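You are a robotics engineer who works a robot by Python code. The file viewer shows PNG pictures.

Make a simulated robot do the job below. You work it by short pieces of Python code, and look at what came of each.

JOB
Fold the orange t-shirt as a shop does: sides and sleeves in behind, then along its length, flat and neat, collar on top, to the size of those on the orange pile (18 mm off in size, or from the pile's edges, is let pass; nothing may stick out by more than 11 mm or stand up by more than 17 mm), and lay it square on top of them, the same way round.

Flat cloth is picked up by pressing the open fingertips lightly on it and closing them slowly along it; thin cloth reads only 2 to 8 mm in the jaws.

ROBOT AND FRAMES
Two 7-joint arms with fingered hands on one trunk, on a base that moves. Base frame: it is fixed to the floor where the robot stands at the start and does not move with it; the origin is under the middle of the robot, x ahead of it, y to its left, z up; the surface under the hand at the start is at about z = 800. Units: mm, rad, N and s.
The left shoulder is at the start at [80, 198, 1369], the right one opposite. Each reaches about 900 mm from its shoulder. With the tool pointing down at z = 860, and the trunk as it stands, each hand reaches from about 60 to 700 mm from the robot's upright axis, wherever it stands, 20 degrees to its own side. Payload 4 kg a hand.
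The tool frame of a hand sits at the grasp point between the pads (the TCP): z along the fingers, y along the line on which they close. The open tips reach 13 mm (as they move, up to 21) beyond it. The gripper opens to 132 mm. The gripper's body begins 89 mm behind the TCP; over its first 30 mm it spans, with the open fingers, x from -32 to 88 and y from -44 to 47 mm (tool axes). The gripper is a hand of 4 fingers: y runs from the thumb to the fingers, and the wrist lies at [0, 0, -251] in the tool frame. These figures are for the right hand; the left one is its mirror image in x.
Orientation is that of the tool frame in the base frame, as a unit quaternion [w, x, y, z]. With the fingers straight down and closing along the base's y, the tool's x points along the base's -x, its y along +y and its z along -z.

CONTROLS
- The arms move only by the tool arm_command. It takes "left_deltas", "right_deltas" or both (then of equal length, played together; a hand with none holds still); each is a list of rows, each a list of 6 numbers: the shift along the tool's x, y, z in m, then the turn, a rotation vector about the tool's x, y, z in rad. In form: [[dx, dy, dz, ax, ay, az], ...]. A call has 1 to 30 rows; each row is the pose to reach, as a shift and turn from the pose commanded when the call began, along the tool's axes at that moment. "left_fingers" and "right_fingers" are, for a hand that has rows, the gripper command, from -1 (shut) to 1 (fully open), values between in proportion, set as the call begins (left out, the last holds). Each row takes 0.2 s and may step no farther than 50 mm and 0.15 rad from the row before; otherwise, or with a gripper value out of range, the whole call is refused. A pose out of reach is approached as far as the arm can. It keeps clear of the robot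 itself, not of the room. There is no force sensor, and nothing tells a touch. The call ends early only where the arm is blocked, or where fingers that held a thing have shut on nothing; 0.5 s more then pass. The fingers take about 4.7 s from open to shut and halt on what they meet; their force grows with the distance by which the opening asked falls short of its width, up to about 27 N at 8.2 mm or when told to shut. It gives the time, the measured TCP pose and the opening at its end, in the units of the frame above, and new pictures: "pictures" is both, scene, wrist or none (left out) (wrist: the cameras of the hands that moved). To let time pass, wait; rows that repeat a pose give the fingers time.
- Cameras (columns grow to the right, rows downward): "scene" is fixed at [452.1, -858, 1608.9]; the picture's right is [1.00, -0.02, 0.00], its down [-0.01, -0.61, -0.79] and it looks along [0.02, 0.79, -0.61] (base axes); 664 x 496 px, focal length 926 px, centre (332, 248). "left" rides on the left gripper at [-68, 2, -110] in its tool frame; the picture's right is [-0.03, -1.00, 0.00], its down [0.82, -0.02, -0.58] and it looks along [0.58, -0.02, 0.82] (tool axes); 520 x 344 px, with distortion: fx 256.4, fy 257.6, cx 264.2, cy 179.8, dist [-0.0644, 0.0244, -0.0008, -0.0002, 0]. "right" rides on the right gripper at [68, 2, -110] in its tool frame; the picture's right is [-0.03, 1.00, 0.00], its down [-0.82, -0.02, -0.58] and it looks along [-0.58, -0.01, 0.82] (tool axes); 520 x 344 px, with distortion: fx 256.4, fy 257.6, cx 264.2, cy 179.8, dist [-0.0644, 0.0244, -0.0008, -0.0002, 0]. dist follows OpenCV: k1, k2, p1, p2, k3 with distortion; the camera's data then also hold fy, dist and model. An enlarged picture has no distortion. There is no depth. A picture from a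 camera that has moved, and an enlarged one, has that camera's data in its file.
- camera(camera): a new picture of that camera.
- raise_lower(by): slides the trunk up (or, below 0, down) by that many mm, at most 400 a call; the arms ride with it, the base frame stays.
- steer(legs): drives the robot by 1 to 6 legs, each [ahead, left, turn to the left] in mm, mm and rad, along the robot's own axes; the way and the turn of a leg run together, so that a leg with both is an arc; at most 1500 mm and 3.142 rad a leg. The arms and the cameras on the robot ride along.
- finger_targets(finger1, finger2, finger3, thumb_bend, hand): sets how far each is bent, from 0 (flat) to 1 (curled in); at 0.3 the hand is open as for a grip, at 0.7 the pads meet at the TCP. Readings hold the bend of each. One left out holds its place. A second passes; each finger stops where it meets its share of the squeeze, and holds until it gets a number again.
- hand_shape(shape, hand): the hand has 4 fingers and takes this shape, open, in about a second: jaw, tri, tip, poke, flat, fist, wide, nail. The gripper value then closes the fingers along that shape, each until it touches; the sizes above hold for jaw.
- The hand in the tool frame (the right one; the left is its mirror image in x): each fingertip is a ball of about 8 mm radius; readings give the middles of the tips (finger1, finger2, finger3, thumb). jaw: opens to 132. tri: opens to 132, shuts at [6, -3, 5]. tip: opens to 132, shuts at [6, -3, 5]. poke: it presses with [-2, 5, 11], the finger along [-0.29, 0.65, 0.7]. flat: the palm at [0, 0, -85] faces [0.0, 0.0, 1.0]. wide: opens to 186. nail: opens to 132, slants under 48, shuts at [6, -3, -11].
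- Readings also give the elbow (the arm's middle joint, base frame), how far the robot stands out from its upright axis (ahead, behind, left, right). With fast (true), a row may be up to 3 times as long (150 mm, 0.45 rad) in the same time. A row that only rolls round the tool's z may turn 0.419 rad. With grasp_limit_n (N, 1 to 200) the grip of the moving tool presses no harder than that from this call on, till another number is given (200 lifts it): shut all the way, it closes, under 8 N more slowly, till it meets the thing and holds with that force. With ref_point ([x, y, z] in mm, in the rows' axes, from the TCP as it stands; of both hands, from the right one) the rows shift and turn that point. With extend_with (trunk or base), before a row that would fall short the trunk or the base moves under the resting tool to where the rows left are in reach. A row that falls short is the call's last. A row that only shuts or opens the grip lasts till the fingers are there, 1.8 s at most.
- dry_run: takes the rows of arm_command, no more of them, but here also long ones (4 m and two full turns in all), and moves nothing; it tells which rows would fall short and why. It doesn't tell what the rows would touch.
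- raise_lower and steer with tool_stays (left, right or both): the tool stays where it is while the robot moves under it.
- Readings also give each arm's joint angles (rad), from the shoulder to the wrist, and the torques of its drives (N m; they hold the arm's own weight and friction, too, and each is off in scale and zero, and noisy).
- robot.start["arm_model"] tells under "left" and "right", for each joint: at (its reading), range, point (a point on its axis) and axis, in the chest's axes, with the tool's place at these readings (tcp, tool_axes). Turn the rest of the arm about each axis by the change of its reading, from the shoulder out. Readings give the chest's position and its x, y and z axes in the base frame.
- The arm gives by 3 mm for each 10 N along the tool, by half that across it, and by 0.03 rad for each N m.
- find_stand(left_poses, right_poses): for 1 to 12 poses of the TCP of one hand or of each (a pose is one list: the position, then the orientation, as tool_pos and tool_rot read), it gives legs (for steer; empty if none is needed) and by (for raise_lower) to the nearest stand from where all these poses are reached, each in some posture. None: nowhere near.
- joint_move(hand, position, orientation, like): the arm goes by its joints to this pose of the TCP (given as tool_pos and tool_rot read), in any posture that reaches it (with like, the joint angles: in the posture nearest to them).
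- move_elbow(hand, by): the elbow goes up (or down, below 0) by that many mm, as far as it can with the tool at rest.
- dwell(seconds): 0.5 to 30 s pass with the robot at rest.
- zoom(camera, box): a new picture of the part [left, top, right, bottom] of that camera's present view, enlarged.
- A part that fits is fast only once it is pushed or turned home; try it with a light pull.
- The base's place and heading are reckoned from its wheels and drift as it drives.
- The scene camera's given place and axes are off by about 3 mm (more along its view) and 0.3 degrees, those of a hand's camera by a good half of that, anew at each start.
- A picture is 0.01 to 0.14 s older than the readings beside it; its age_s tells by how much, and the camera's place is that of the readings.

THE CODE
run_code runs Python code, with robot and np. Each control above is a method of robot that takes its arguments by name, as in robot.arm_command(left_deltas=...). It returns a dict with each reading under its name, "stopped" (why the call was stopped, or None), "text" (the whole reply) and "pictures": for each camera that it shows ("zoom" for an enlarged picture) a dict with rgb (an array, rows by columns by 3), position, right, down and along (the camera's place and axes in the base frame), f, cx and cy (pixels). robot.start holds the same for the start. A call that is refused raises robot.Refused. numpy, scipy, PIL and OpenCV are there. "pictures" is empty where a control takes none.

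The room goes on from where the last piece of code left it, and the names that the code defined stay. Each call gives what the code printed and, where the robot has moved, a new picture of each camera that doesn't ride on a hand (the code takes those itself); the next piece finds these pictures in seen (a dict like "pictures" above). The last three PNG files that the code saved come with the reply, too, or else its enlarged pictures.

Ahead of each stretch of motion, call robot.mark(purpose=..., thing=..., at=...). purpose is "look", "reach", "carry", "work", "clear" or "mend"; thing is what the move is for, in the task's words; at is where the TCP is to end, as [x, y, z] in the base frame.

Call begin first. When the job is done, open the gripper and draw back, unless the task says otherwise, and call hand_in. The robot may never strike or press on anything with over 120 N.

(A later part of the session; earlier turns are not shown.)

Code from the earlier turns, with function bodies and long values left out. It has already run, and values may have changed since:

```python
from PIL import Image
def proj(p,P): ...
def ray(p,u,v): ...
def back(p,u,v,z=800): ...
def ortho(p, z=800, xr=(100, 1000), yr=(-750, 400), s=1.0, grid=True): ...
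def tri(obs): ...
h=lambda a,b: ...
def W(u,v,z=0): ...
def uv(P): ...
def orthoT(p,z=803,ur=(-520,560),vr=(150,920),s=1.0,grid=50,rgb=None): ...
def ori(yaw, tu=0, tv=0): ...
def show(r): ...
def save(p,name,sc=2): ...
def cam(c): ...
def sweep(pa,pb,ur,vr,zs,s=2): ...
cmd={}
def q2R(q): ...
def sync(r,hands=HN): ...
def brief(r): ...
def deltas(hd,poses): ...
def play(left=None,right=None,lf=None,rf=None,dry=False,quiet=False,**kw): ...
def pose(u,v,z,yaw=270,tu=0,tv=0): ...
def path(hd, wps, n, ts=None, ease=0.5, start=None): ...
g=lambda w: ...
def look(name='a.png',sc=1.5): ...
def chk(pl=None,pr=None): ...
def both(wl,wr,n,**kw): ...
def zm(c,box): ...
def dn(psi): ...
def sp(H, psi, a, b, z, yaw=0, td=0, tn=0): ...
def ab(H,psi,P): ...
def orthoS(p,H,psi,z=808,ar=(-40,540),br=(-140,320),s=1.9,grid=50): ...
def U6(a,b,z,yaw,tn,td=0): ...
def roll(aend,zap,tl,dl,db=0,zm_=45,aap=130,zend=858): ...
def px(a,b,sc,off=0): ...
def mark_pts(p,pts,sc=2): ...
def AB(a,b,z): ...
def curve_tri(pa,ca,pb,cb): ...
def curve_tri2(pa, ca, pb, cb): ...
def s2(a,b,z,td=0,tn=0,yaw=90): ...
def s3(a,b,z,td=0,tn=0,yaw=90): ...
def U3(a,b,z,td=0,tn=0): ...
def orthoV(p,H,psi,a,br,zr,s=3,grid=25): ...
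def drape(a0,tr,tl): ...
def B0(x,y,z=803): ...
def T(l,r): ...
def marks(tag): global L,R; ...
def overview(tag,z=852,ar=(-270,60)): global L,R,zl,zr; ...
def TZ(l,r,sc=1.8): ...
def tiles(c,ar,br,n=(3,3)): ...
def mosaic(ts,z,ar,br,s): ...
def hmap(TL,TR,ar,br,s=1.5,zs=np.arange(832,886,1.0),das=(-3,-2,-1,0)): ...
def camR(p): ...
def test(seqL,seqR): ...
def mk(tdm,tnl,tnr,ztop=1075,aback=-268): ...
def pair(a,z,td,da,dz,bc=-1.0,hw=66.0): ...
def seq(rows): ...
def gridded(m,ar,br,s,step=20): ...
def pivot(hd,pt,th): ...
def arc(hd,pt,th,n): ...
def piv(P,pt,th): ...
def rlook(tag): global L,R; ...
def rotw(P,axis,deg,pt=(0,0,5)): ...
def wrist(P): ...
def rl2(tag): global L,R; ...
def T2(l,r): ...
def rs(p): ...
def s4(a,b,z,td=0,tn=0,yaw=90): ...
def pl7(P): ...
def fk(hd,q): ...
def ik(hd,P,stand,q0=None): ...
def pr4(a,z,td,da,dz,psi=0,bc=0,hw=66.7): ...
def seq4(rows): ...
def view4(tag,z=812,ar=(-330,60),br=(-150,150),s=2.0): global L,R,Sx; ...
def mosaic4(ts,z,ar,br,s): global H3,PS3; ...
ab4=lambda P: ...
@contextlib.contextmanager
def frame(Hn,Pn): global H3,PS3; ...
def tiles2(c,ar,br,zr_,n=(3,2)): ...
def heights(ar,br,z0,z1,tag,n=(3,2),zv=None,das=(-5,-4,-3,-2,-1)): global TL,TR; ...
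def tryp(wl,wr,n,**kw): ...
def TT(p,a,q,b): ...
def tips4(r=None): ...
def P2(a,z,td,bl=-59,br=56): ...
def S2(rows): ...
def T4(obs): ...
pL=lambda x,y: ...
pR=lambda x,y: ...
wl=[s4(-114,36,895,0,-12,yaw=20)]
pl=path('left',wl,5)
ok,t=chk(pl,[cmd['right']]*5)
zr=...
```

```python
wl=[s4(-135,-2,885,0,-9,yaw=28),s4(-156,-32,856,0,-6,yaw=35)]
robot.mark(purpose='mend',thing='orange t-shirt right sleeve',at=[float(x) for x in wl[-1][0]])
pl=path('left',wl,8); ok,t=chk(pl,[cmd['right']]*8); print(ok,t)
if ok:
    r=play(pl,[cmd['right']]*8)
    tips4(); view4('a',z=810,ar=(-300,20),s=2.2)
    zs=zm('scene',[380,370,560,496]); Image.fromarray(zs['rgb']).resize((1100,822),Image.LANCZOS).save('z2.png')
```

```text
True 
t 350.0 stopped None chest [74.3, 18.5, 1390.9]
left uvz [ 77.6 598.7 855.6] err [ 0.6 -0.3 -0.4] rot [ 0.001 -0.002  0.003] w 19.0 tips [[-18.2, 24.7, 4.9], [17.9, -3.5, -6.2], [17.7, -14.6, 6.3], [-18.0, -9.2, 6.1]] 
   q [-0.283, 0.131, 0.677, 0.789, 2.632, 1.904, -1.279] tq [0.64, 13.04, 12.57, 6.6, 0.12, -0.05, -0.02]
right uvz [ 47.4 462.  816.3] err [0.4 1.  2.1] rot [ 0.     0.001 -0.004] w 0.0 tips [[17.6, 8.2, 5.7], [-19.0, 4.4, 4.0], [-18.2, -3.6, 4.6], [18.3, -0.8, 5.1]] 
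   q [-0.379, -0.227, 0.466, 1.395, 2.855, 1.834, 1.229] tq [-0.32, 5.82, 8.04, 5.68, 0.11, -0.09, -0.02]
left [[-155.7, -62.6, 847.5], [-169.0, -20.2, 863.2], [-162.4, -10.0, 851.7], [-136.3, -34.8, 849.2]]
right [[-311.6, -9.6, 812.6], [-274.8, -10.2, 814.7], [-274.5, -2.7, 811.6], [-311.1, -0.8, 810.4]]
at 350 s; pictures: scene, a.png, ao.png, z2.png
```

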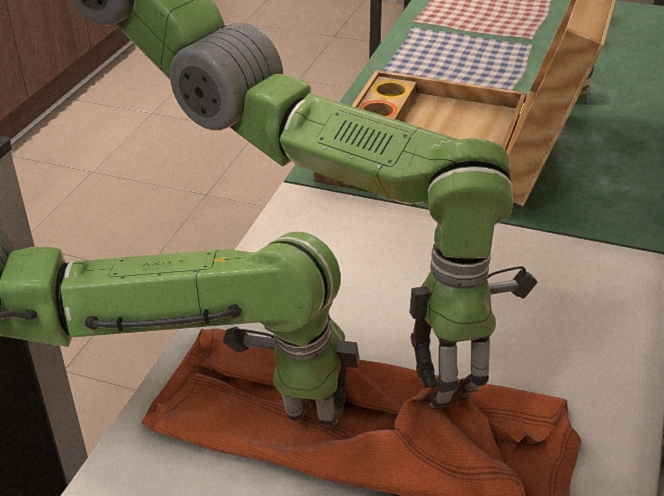

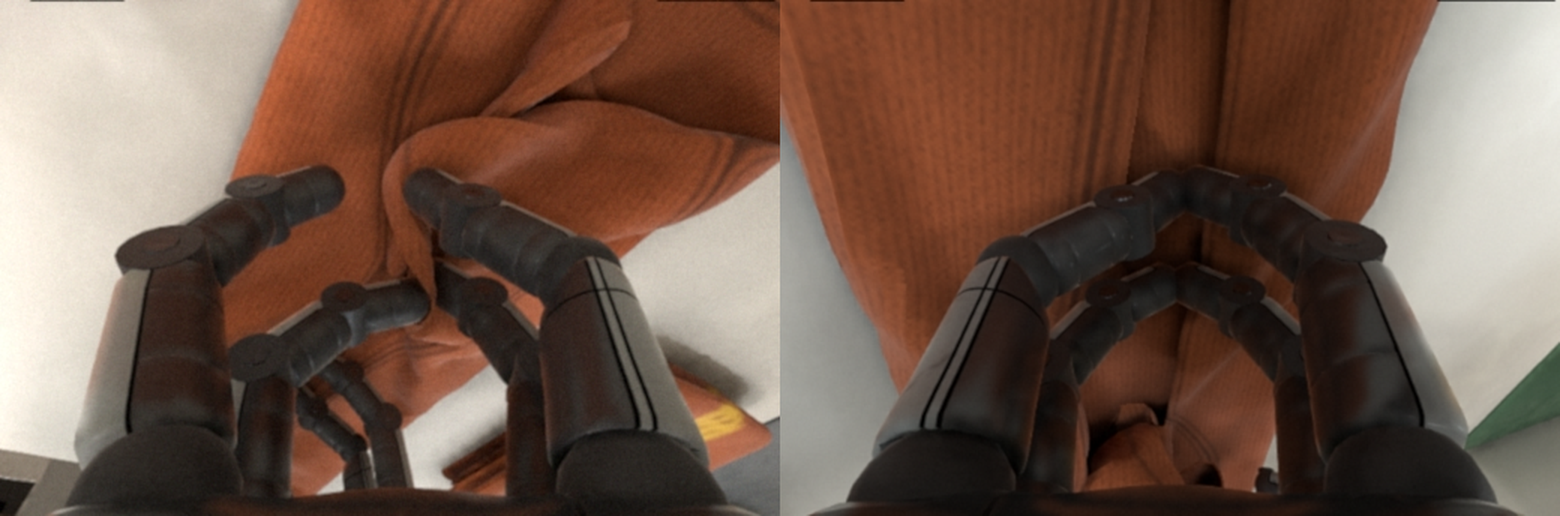

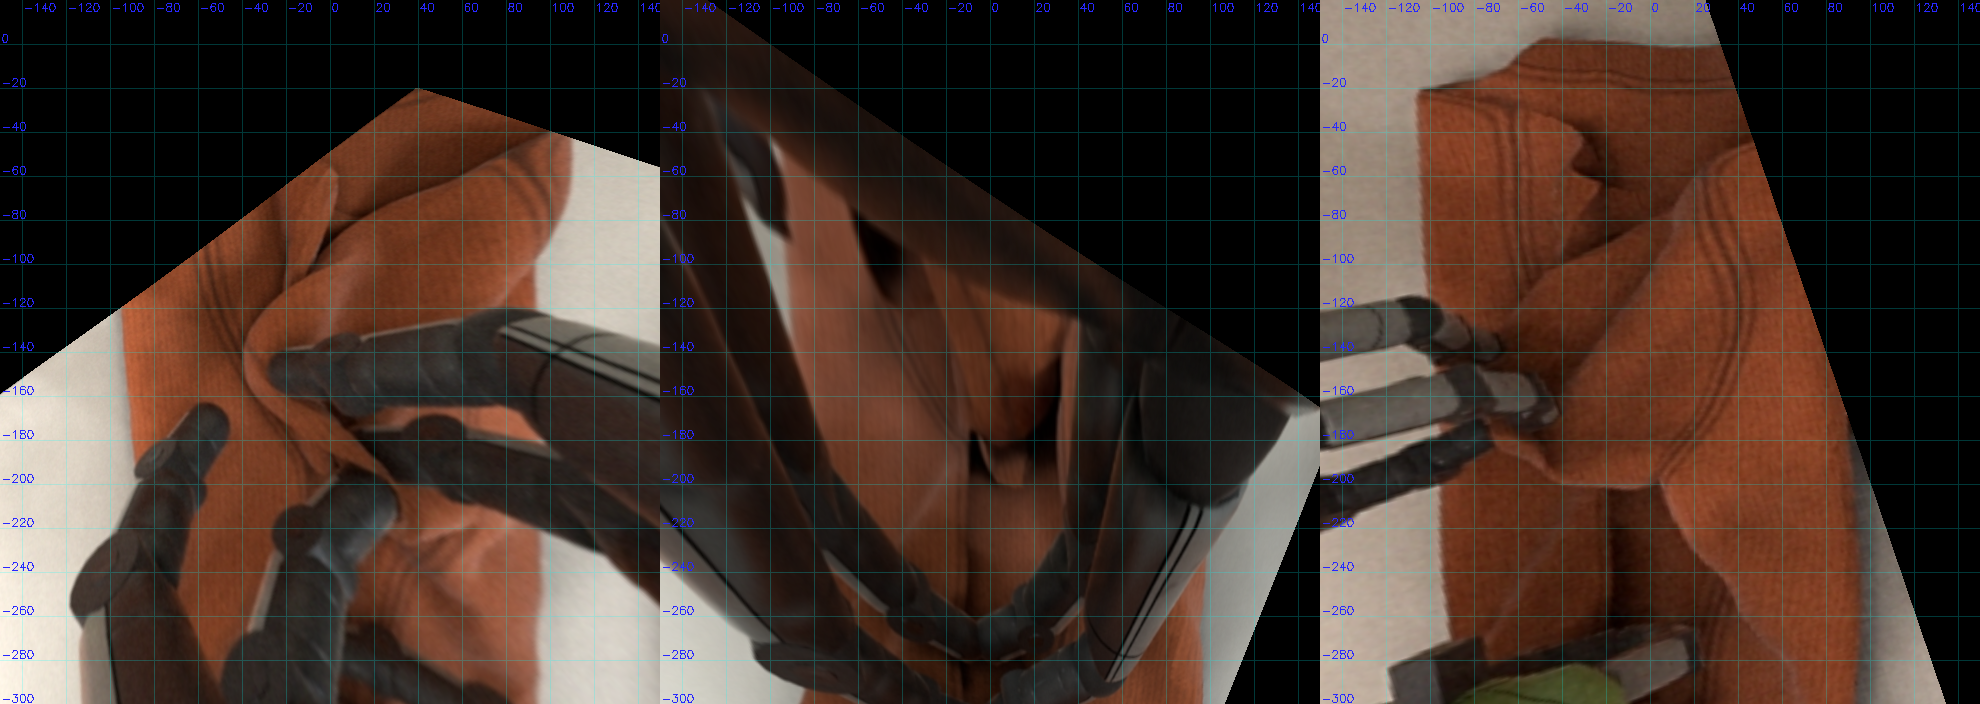

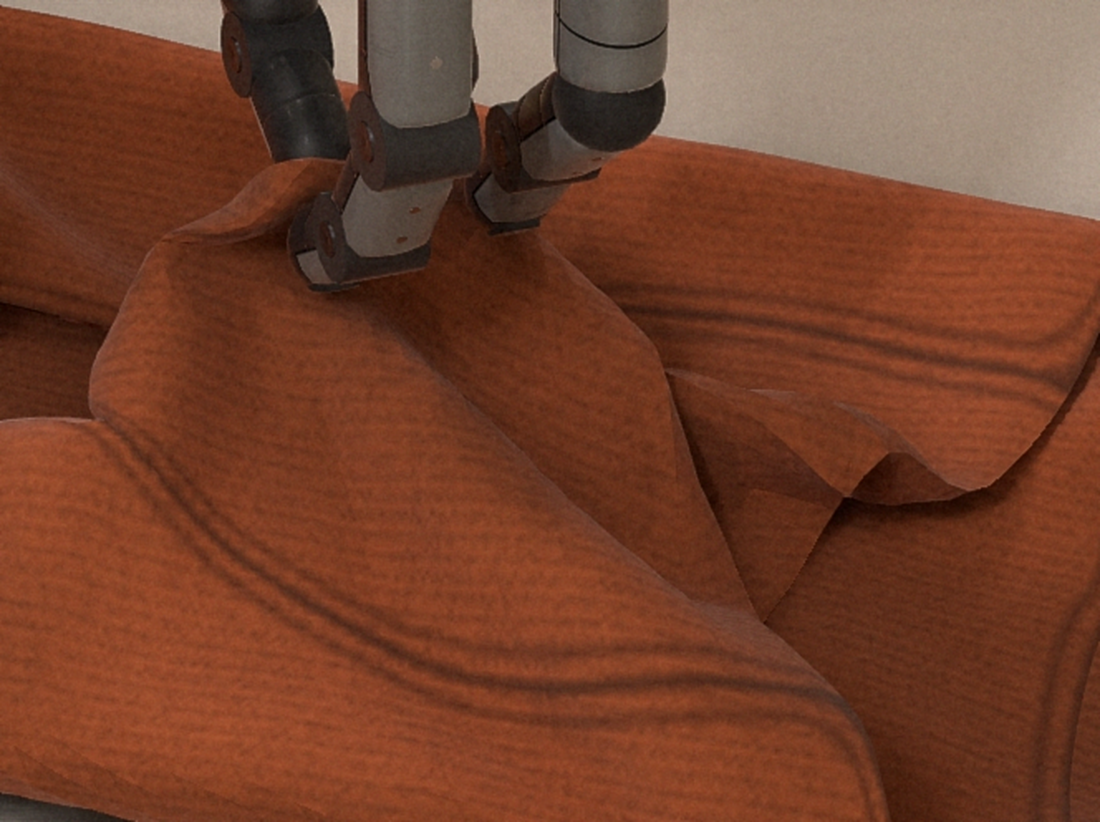

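```python
wl=[s4(-165,-47,832,0,-6,yaw=38)]
robot.mark(purpose='mend',thing='orange t-shirt right sleeve',at=[float(x) for x in wl[-1][0]])
pl=path('left',wl,4); ok,t=chk(pl,[cmd['right']]*4); print(ok,t)
if ok:
    r=play(pl,[cmd['right']]*4,quiet=True)
    wr=[s4(-296,2,845,0,18,yaw=12),s4(-300,70,940,0,10,yaw=85)]
    robot.mark(purpose='look',thing='orange t-shirt right shoulder fold',at=[float(x) for x in wr[-1][0]])
    pr=path('right',wr,12,ts=np.array([2.,12]),ease=0.1); ok,t=chk([cmd['left']]*12,pr); print(ok,t)
    if ok: r=play([cmd['left']]*12,pr)
    tips4(); view4('a',z=810,ar=(-500,20),s=1.8)
    zs=zm('scene',[340,350,560,496]); Image.fromarray(zs['rgb']).resize((1100,822),Image.LANCZOS).save('z2.png')
```

```text
True 
True 
t 354.1 stopped None chest [74.5, 18.3, 1390.8]
left uvz [ 92.1 590.1 831.9] err [ 0.1  0.1 -0.1] rot [-0.001 -0.     0.002] w 19.0 tips [[-18.2, 24.7, 4.9], [17.9, -3.5, -6.2], [17.7, -14.6, 6.3], [-18.0, -9.2, 6.1]] 
   q [-0.258, 0.099, 0.644, 0.808, 2.66, 1.843, -1.227] tq [0.43, 13.02, 12.25, 6.52, 0.05, 0.05, -0.05]
right uvz [-24.6 454.4 939.7] err [ 0.4 -0.6 -0.3] rot [-0.003  0.     0.001] w 0.0 tips [[18.0, 7.4, 5.9], [-18.6, 5.4, 4.8], [-18.3, -6.8, 4.3], [17.7, -5.2, 5.4]] 
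   q [-0.279, -0.515, 0.991, 1.463, 2.402, 2.407, -0.497] tq [-0.16, 6.45, 11.63, 6.82, 0.01, 0.08, -0.02]
left [[-165.8, -77.1, 823.8], [-176.8, -34.0, 839.5], [-169.8, -24.1, 828.0], [-145.1, -50.3, 825.4]]
right [[-309.5, 85.6, 930.9], [-304.4, 50.0, 938.3], [-292.2, 51.4, 938.6], [-296.9, 86.4, 931.3]]
at 354 s; pictures: scene, a.png, ao.png, z2.png
```

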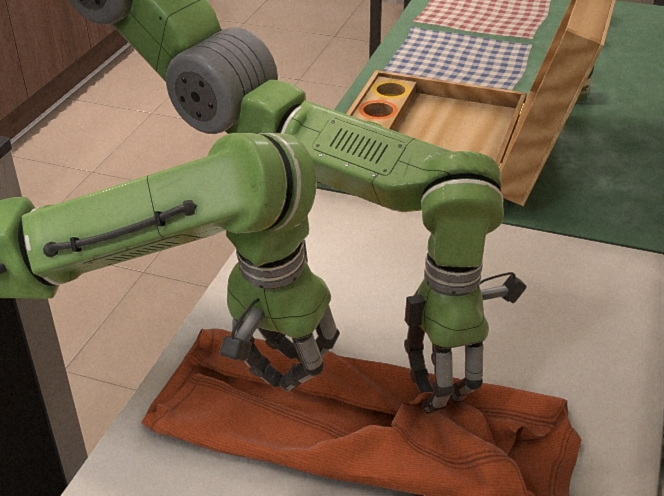

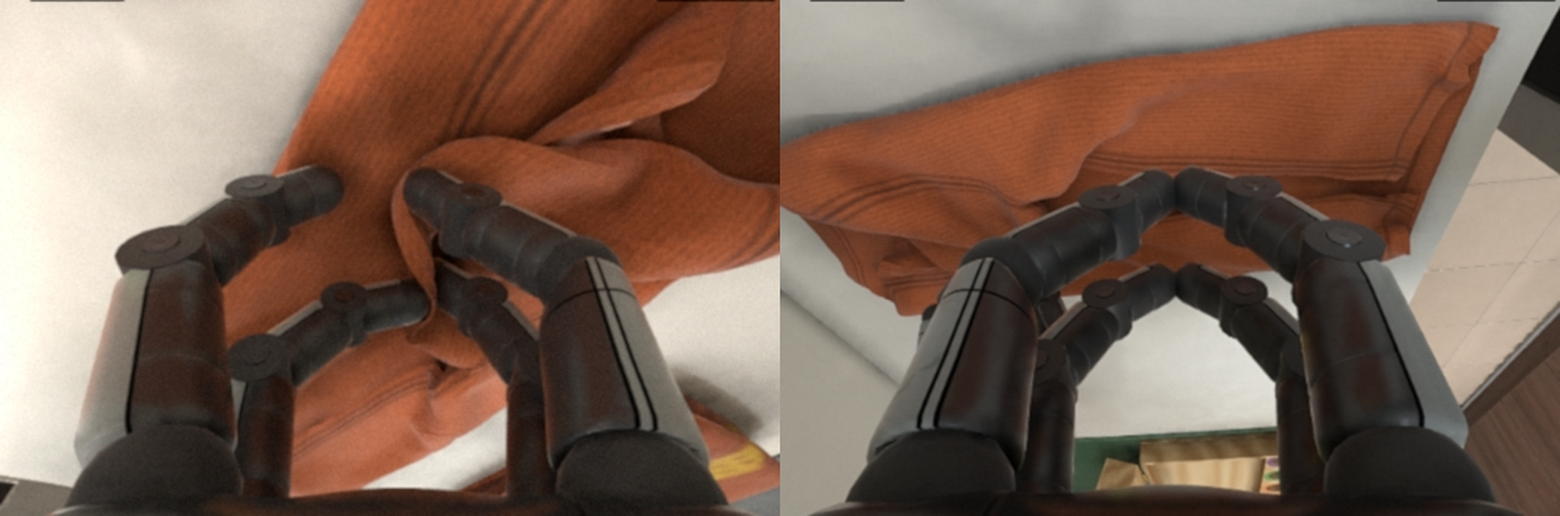

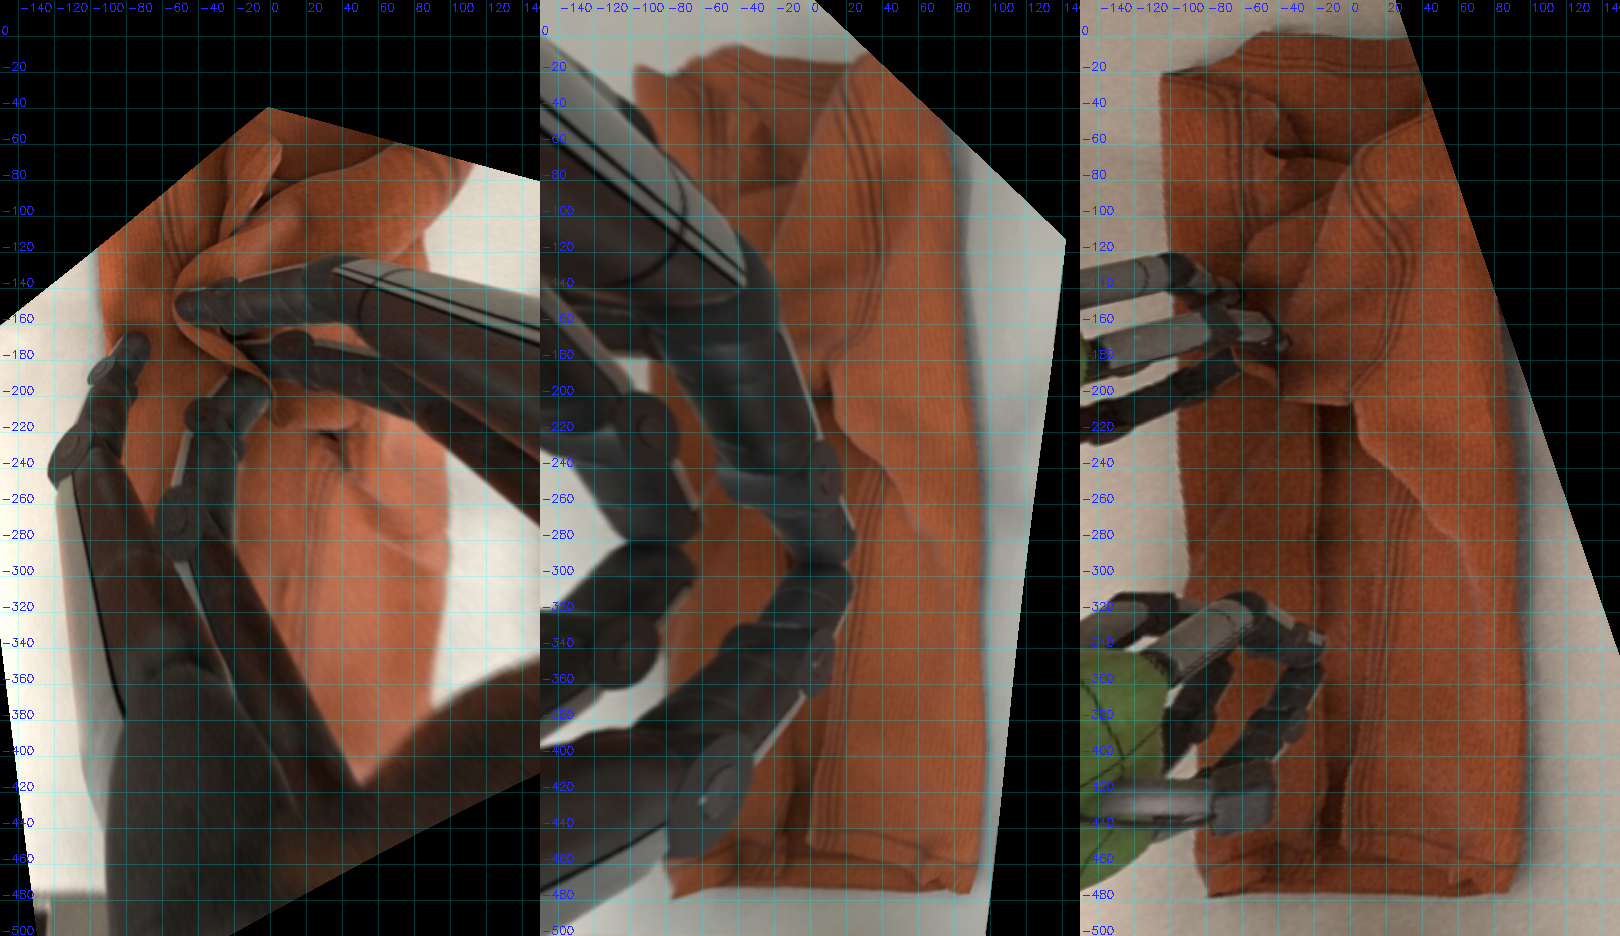

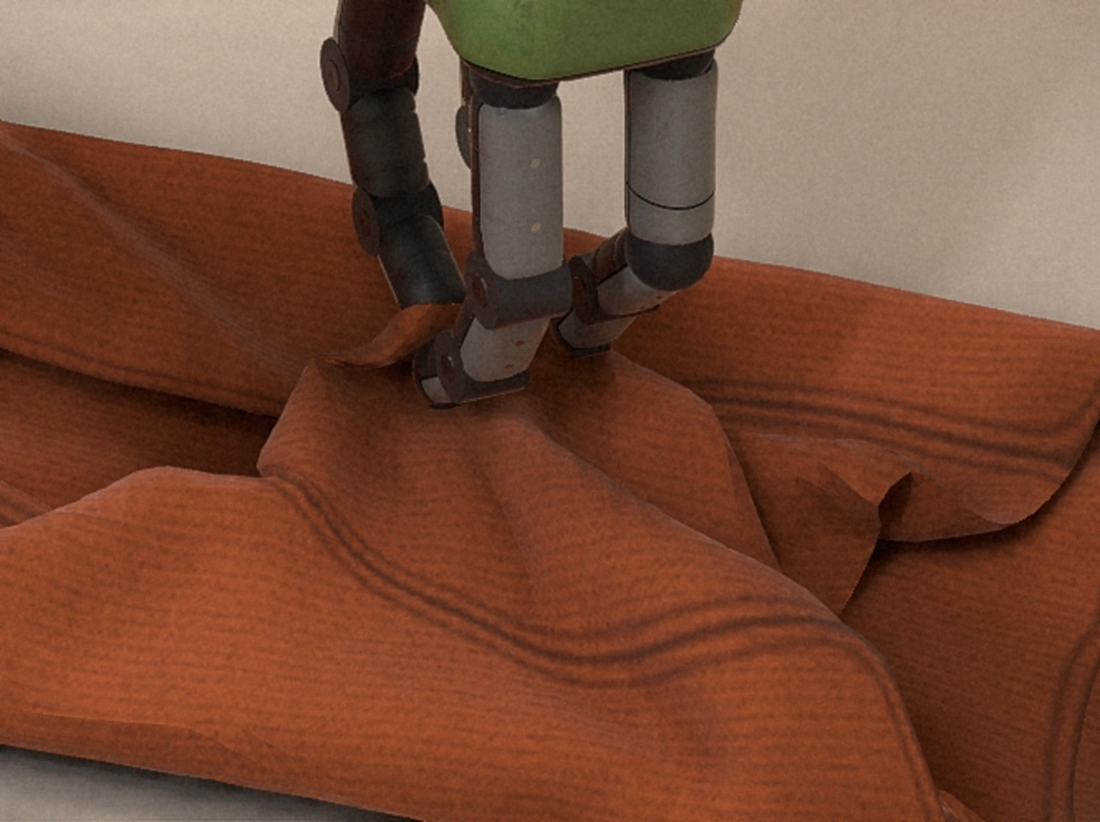

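```python
wl=[s4(-166,-49,819.3,0,-2,yaw=38)]
wr=[s4(-420,42,870,0,2,yaw=83),s4(-446,33,832,0,-1,yaw=83),s4(-446,33,817.3,0,-1,yaw=83)]
robot.mark(purpose='mend',thing='orange t-shirt right side flap',at=[float(x) for x in wr[-1][0]])
pl=path('left',wl,5)+[wl[0]]*7; pr=path('right',wr,12,ts=np.array([6,9,12]),ease=0.3)
ok,t=chk(pl,pr); print(ok,t)
if ok:
    r=play(pl,pr); tips4(); L,R=look('a.png')
```

```text
True 
t 357.0 stopped None chest [73.6, 18.6, 1390.9]
left uvz [ 94.2 589.  820.3] err [ 0.2 -0.   1. ] rot [-0.001  0.001  0.001] w 18.9 tips [[-18.2, 24.7, 4.9], [17.9, -3.5, -6.2], [17.7, -14.6, 6.3], [-18.0, -9.2, 6.1]] 
   q [-0.291, 0.136, 0.609, 0.77, 2.604, 1.815, -1.18] tq [0.64, 11.83, 10.91, 5.36, -0.15, 0.05, -0.01]
right uvz [ 12.1 309.3 817.7] err [0.1 0.3 0.4] rot [-0.003 -0.005 -0.001] w 0.0 tips [[18.2, 7.0, 5.3], [-18.3, 4.6, 3.3], [-18.2, -4.9, 4.3], [18.2, -4.1, 4.3]] 
   q [-0.806, -0.634, 0.62, 1.644, 2.454, 2.014, 0.251] tq [0.16, 0.98, 7.22, 6.33, -0.12, -0.01, -0.06]
left [[-166.9, -79.7, 814.4], [-177.9, -35.7, 827.0], [-170.9, -26.6, 814.8], [-146.2, -52.9, 814.1]]
right [[-454.9, 50.2, 812.8], [-448.0, 14.2, 814.0], [-438.6, 15.5, 813.0], [-443.9, 51.5, 813.8]]
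at 357 s; pictures: scene, a.png
```

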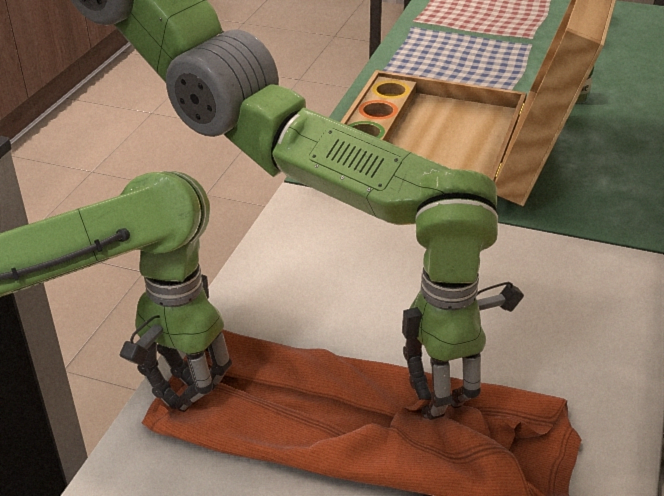

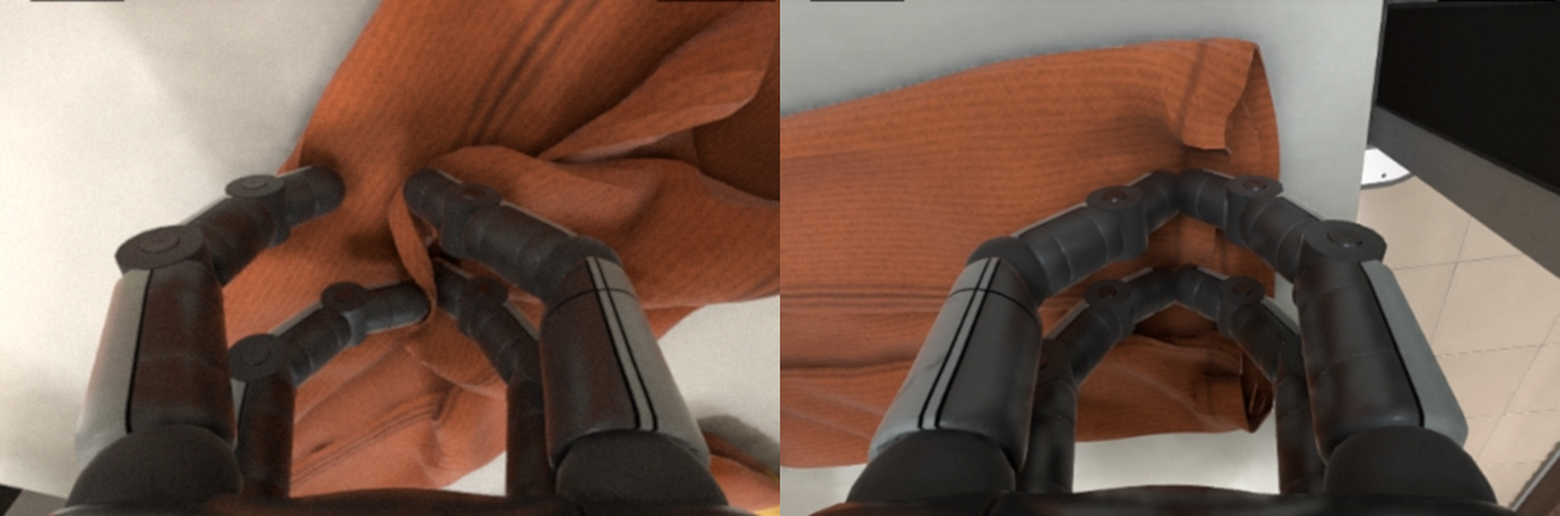

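```python
wl=[s4(-166,-49,817.8,0,-2,yaw=38)]
wr=[s4(-447,33,817.1,0,-1,yaw=83),s4(-481,39,817.1,0,-1,yaw=93)]
robot.mark(purpose='mend',thing='orange t-shirt right side flap',at=[float(x) for x in wr[-1][0]])
pl=[wl[0]]*7; pr=path('right',wr,7,ts=np.array([1.,7]),ease=0.2)
ok,t=chk(pl,pr); print(ok,t)
if ok:
    r=play(pl,pr); tips4(); L,R=look('a.png')
    zs=zm('scene',[110,290,600,496]); Image.fromarray(zs['rgb']).resize((1500,1120),Image.LANCZOS).save('z2.png')
```

```text
True 
t 359.5 stopped None chest [73.2, 18.4, 1390.8]
left uvz [ 94.1 589.2 819.5] err [0.1 0.2 1.7] rot [-0.002  0.002  0.001] w 18.8 tips [[-18.2, 24.7, 4.9], [17.9, -3.5, -6.2], [18.6, -13.9, 6.9], [-18.0, -9.2, 6.1]] 
   q [-0.291, 0.138, 0.606, 0.768, 2.606, 1.812, -1.178] tq [0.78, 11.02, 10.25, 4.8, -0.21, 0.01, -0.03]
right uvz [  5.7 274.7 817.6] err [-0.3  0.7  0.5] rot [-0.005 -0.     0.001] w 0.0 tips [[18.2, 7.0, 5.3], [-18.3, 4.6, 3.3], [-18.2, -4.9, 4.3], [18.1, -2.5, 4.9]] 
   q [-0.902, -0.723, 0.613, 1.717, 2.475, 1.979, 0.188] tq [0.17, -0.48, 6.3, 6.04, 0.2, 0.21, -0.02]
left [[-166.7, -79.6, 813.6], [-177.8, -35.5, 826.1], [-171.9, -26.4, 813.3], [-146.0, -52.7, 813.3]]
right [[-486.3, 57.9, 812.6], [-485.8, 21.3, 814.0], [-476.3, 20.9, 813.0], [-476.8, 57.3, 813.0]]
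at 360 s; pictures: scene, a.png, z2.png
```

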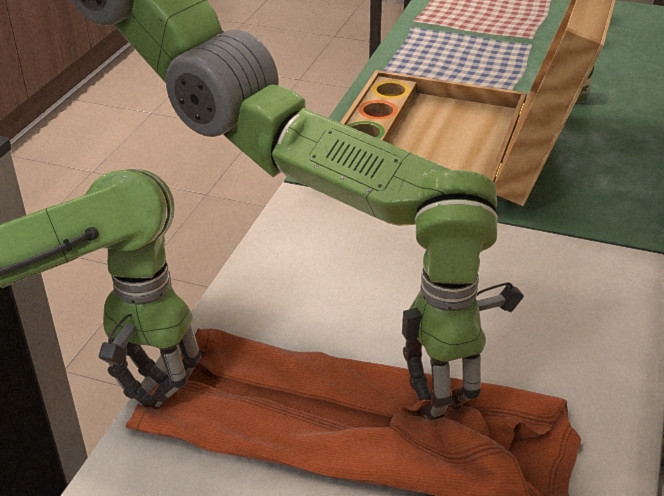

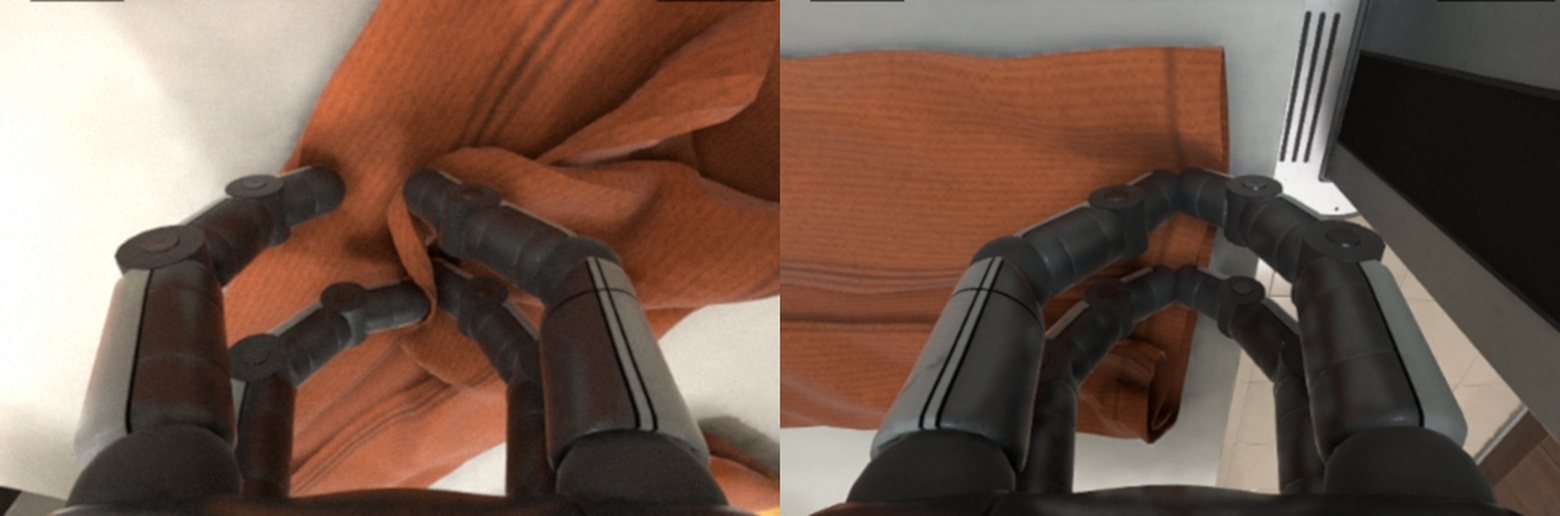

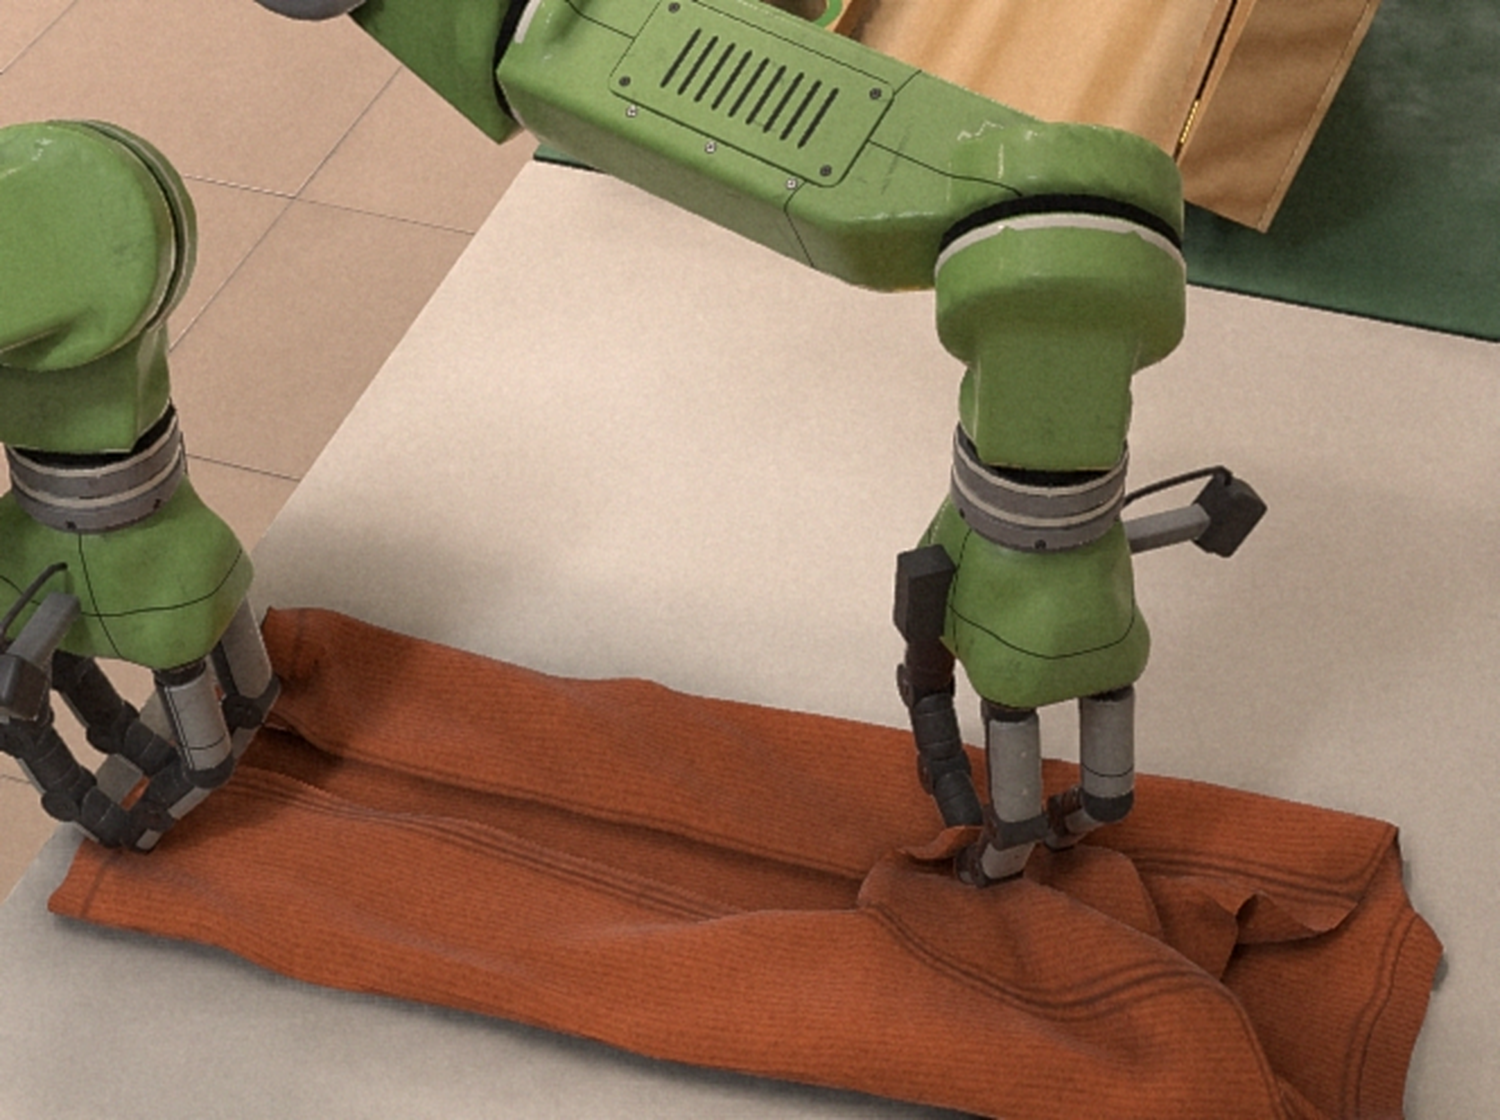

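```python
wl=[s4(-166,-49,818,0,-2,yaw=38),s4(-167,-50,827,0,-2,yaw=38)]
wr=[s4(-480,39,832,0,0,yaw=93),s4(-472,42,860,0,0,yaw=92)]
robot.mark(purpose='clear',thing='orange t-shirt right sleeve',at=[float(x) for x in s4(-230,-62,1020)[0]])
r=both(wl,wr,3,ts=np.array([1.5,3]),ease=0,quiet=True)
if r:
    wl=[s4(-176,-61,829,0,-2,yaw=38),s4(-182,-68,860,0,-2,yaw=42),s4(-230,-62,1020,0,-1,yaw=90)]
    wr=[s4(-440,52,920,0,0,yaw=91),s4(-400,58,960,0,0),s4(-250,62,1020,0,1)]
    r=both(wl,wr,15,ts=np.array([5,7.5,15]),ease=0.1,lf=g(36),rf=g(36))
    view4('a',z=810,ar=(-510,20),s=1.8)
    zs=zm('scene',[300,340,600,496]); Image.fromarray(zs['rgb']).resize((1400,1045),Image.LANCZOS).save('z2.png')
```

```text
t 364.3 stopped None chest [74.5, 18.7, 1392.4]
left uvz [ 107.4  524.3 1020.3] err [ 0.4 -0.7  0.3] rot [-0.004  0.002  0.001] w 35.6 tips [[-17.7, 26.2, 5.2], [19.4, 26.1, 4.7], [18.6, -26.1, 5.3], [-18.1, -25.1, 4.9]] 
   q [-0.319, -0.293, 1.272, 1.056, 1.974, 2.738, -0.848] tq [0.35, 10.15, 12.91, 5.91, -0.02, 0.06, -0.08]
right uvz [ -16.2  505.  1019.7] err [ 0.8 -0.  -0.3] rot [-0.002 -0.001  0.004] w 37.5 tips [[18.4, 26.3, 5.3], [-18.4, 25.8, 5.8], [-17.5, -26.2, 4.7], [18.1, -26.3, 5.2]] 
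   q [-0.363, -0.398, 1.388, 1.018, 2.042, 2.662, -0.757] tq [-0.48, 8.66, 13.0, 7.16, 0.0, -0.17, 0.04]
at 364 s; pictures: scene, a.png, ao.png, z2.png
```

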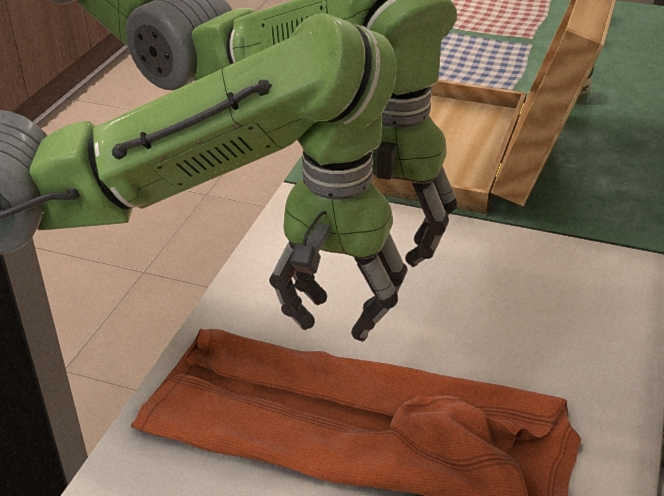

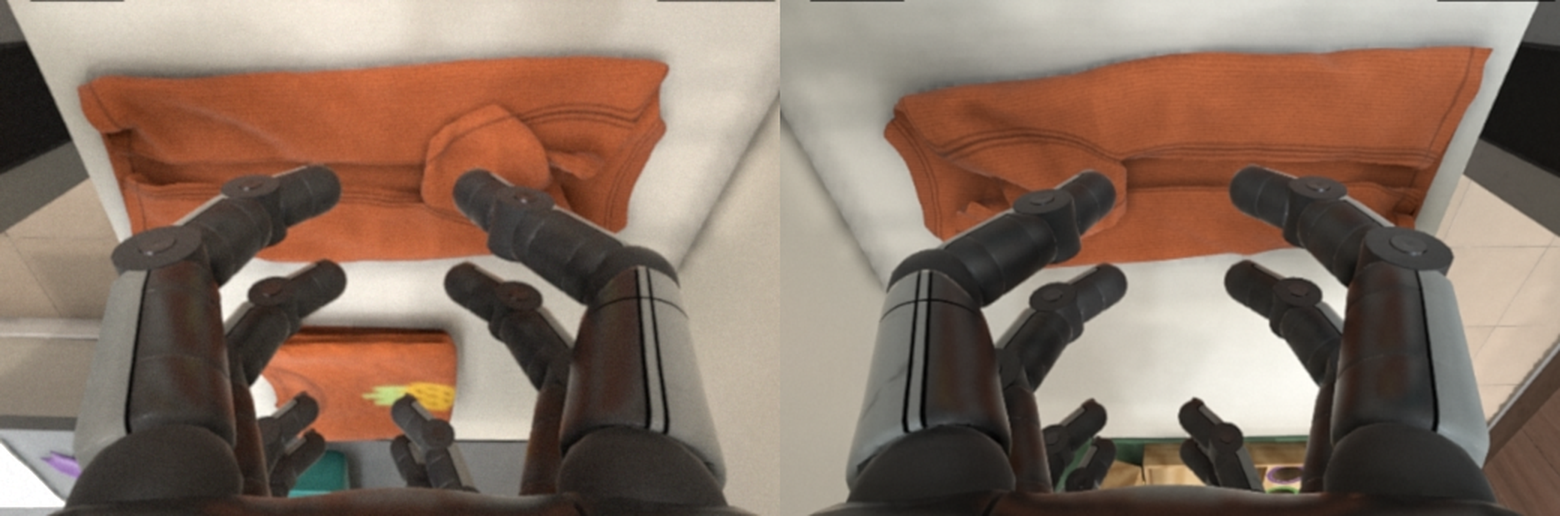

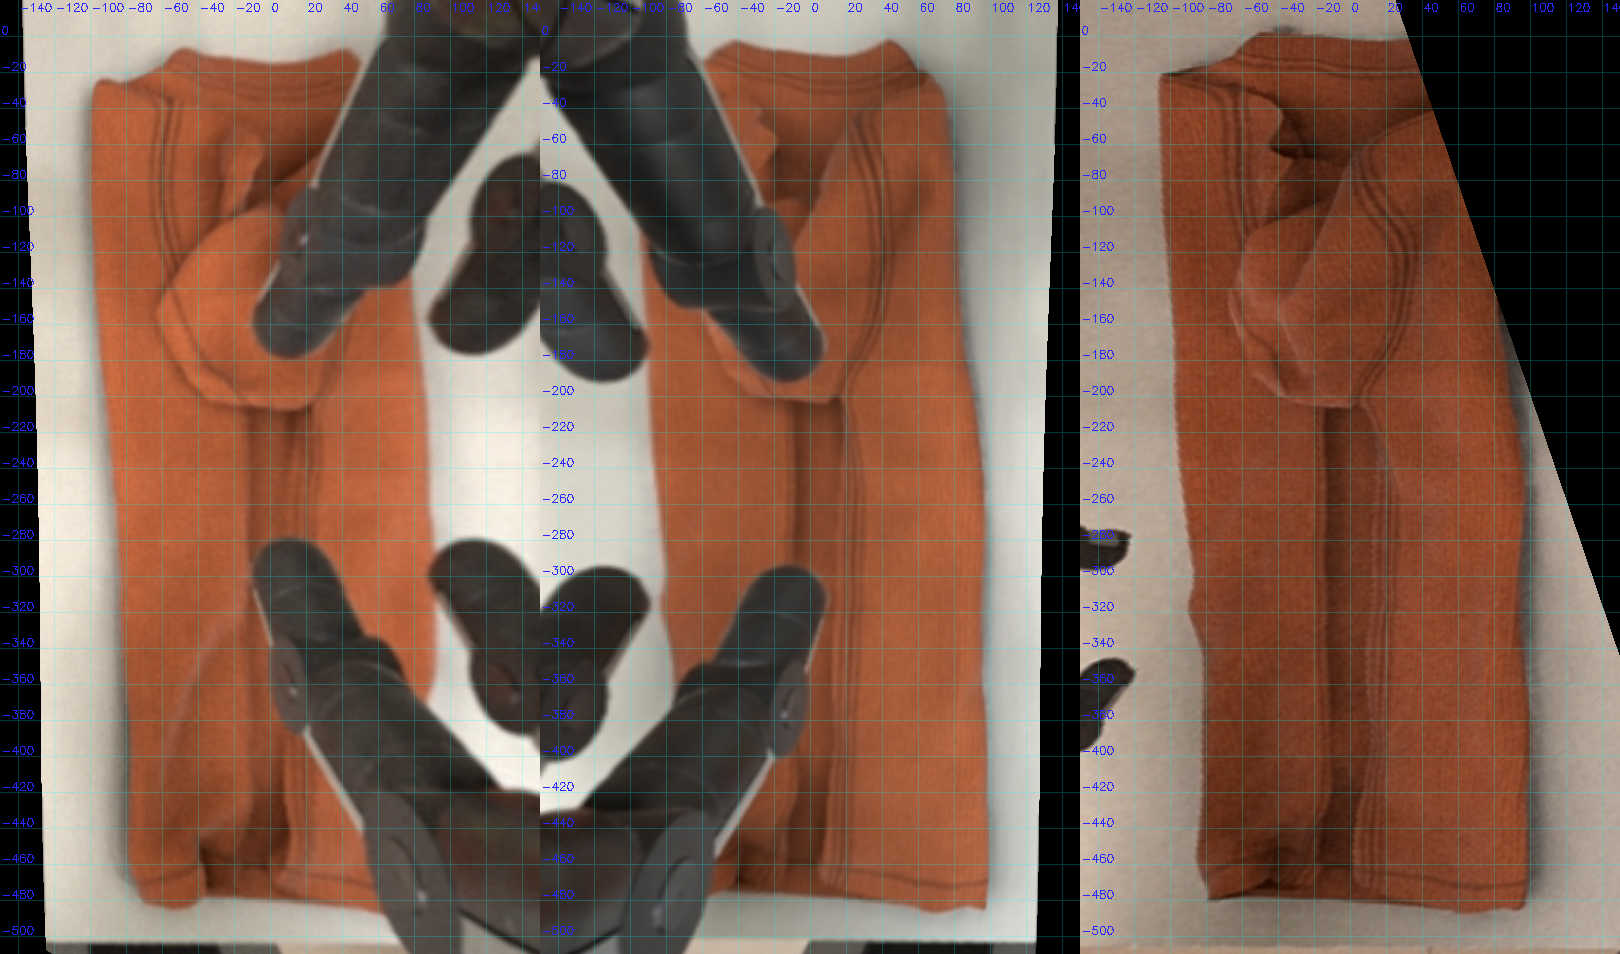

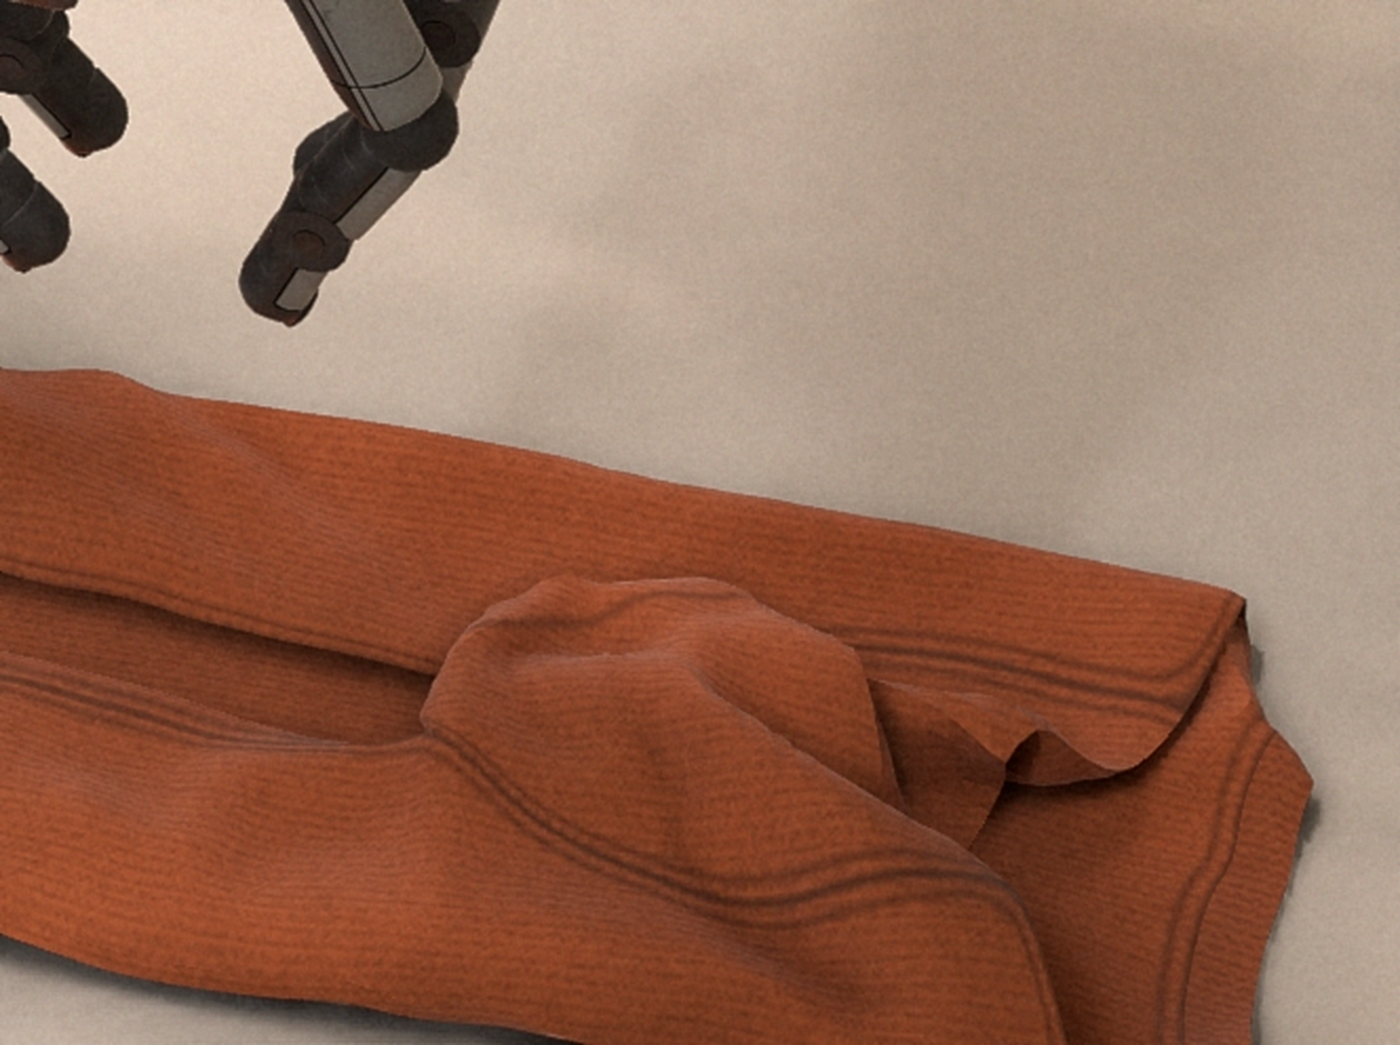

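```python
zL1=zm('left',[260,30,460,165]); zR1=zm('right',[55,35,255,170])
Image.fromarray(np.vstack([zL1['rgb'],zR1['rgb']])).resize((1200,1600),Image.LANCZOS).save('z1.png')
zS=zm('scene',[380,385,590,496])
ar,br=(-230,0),(-115,115)
ims=[gridded(mosaic4([p],815,ar,br,2.8),ar,br,2.8) for p in (zL1,zR1,zS)]
Image.fromarray(np.hstack(ims)).save('o.png')
```

```text
at 364 s; pictures: z1.png, o.png
```

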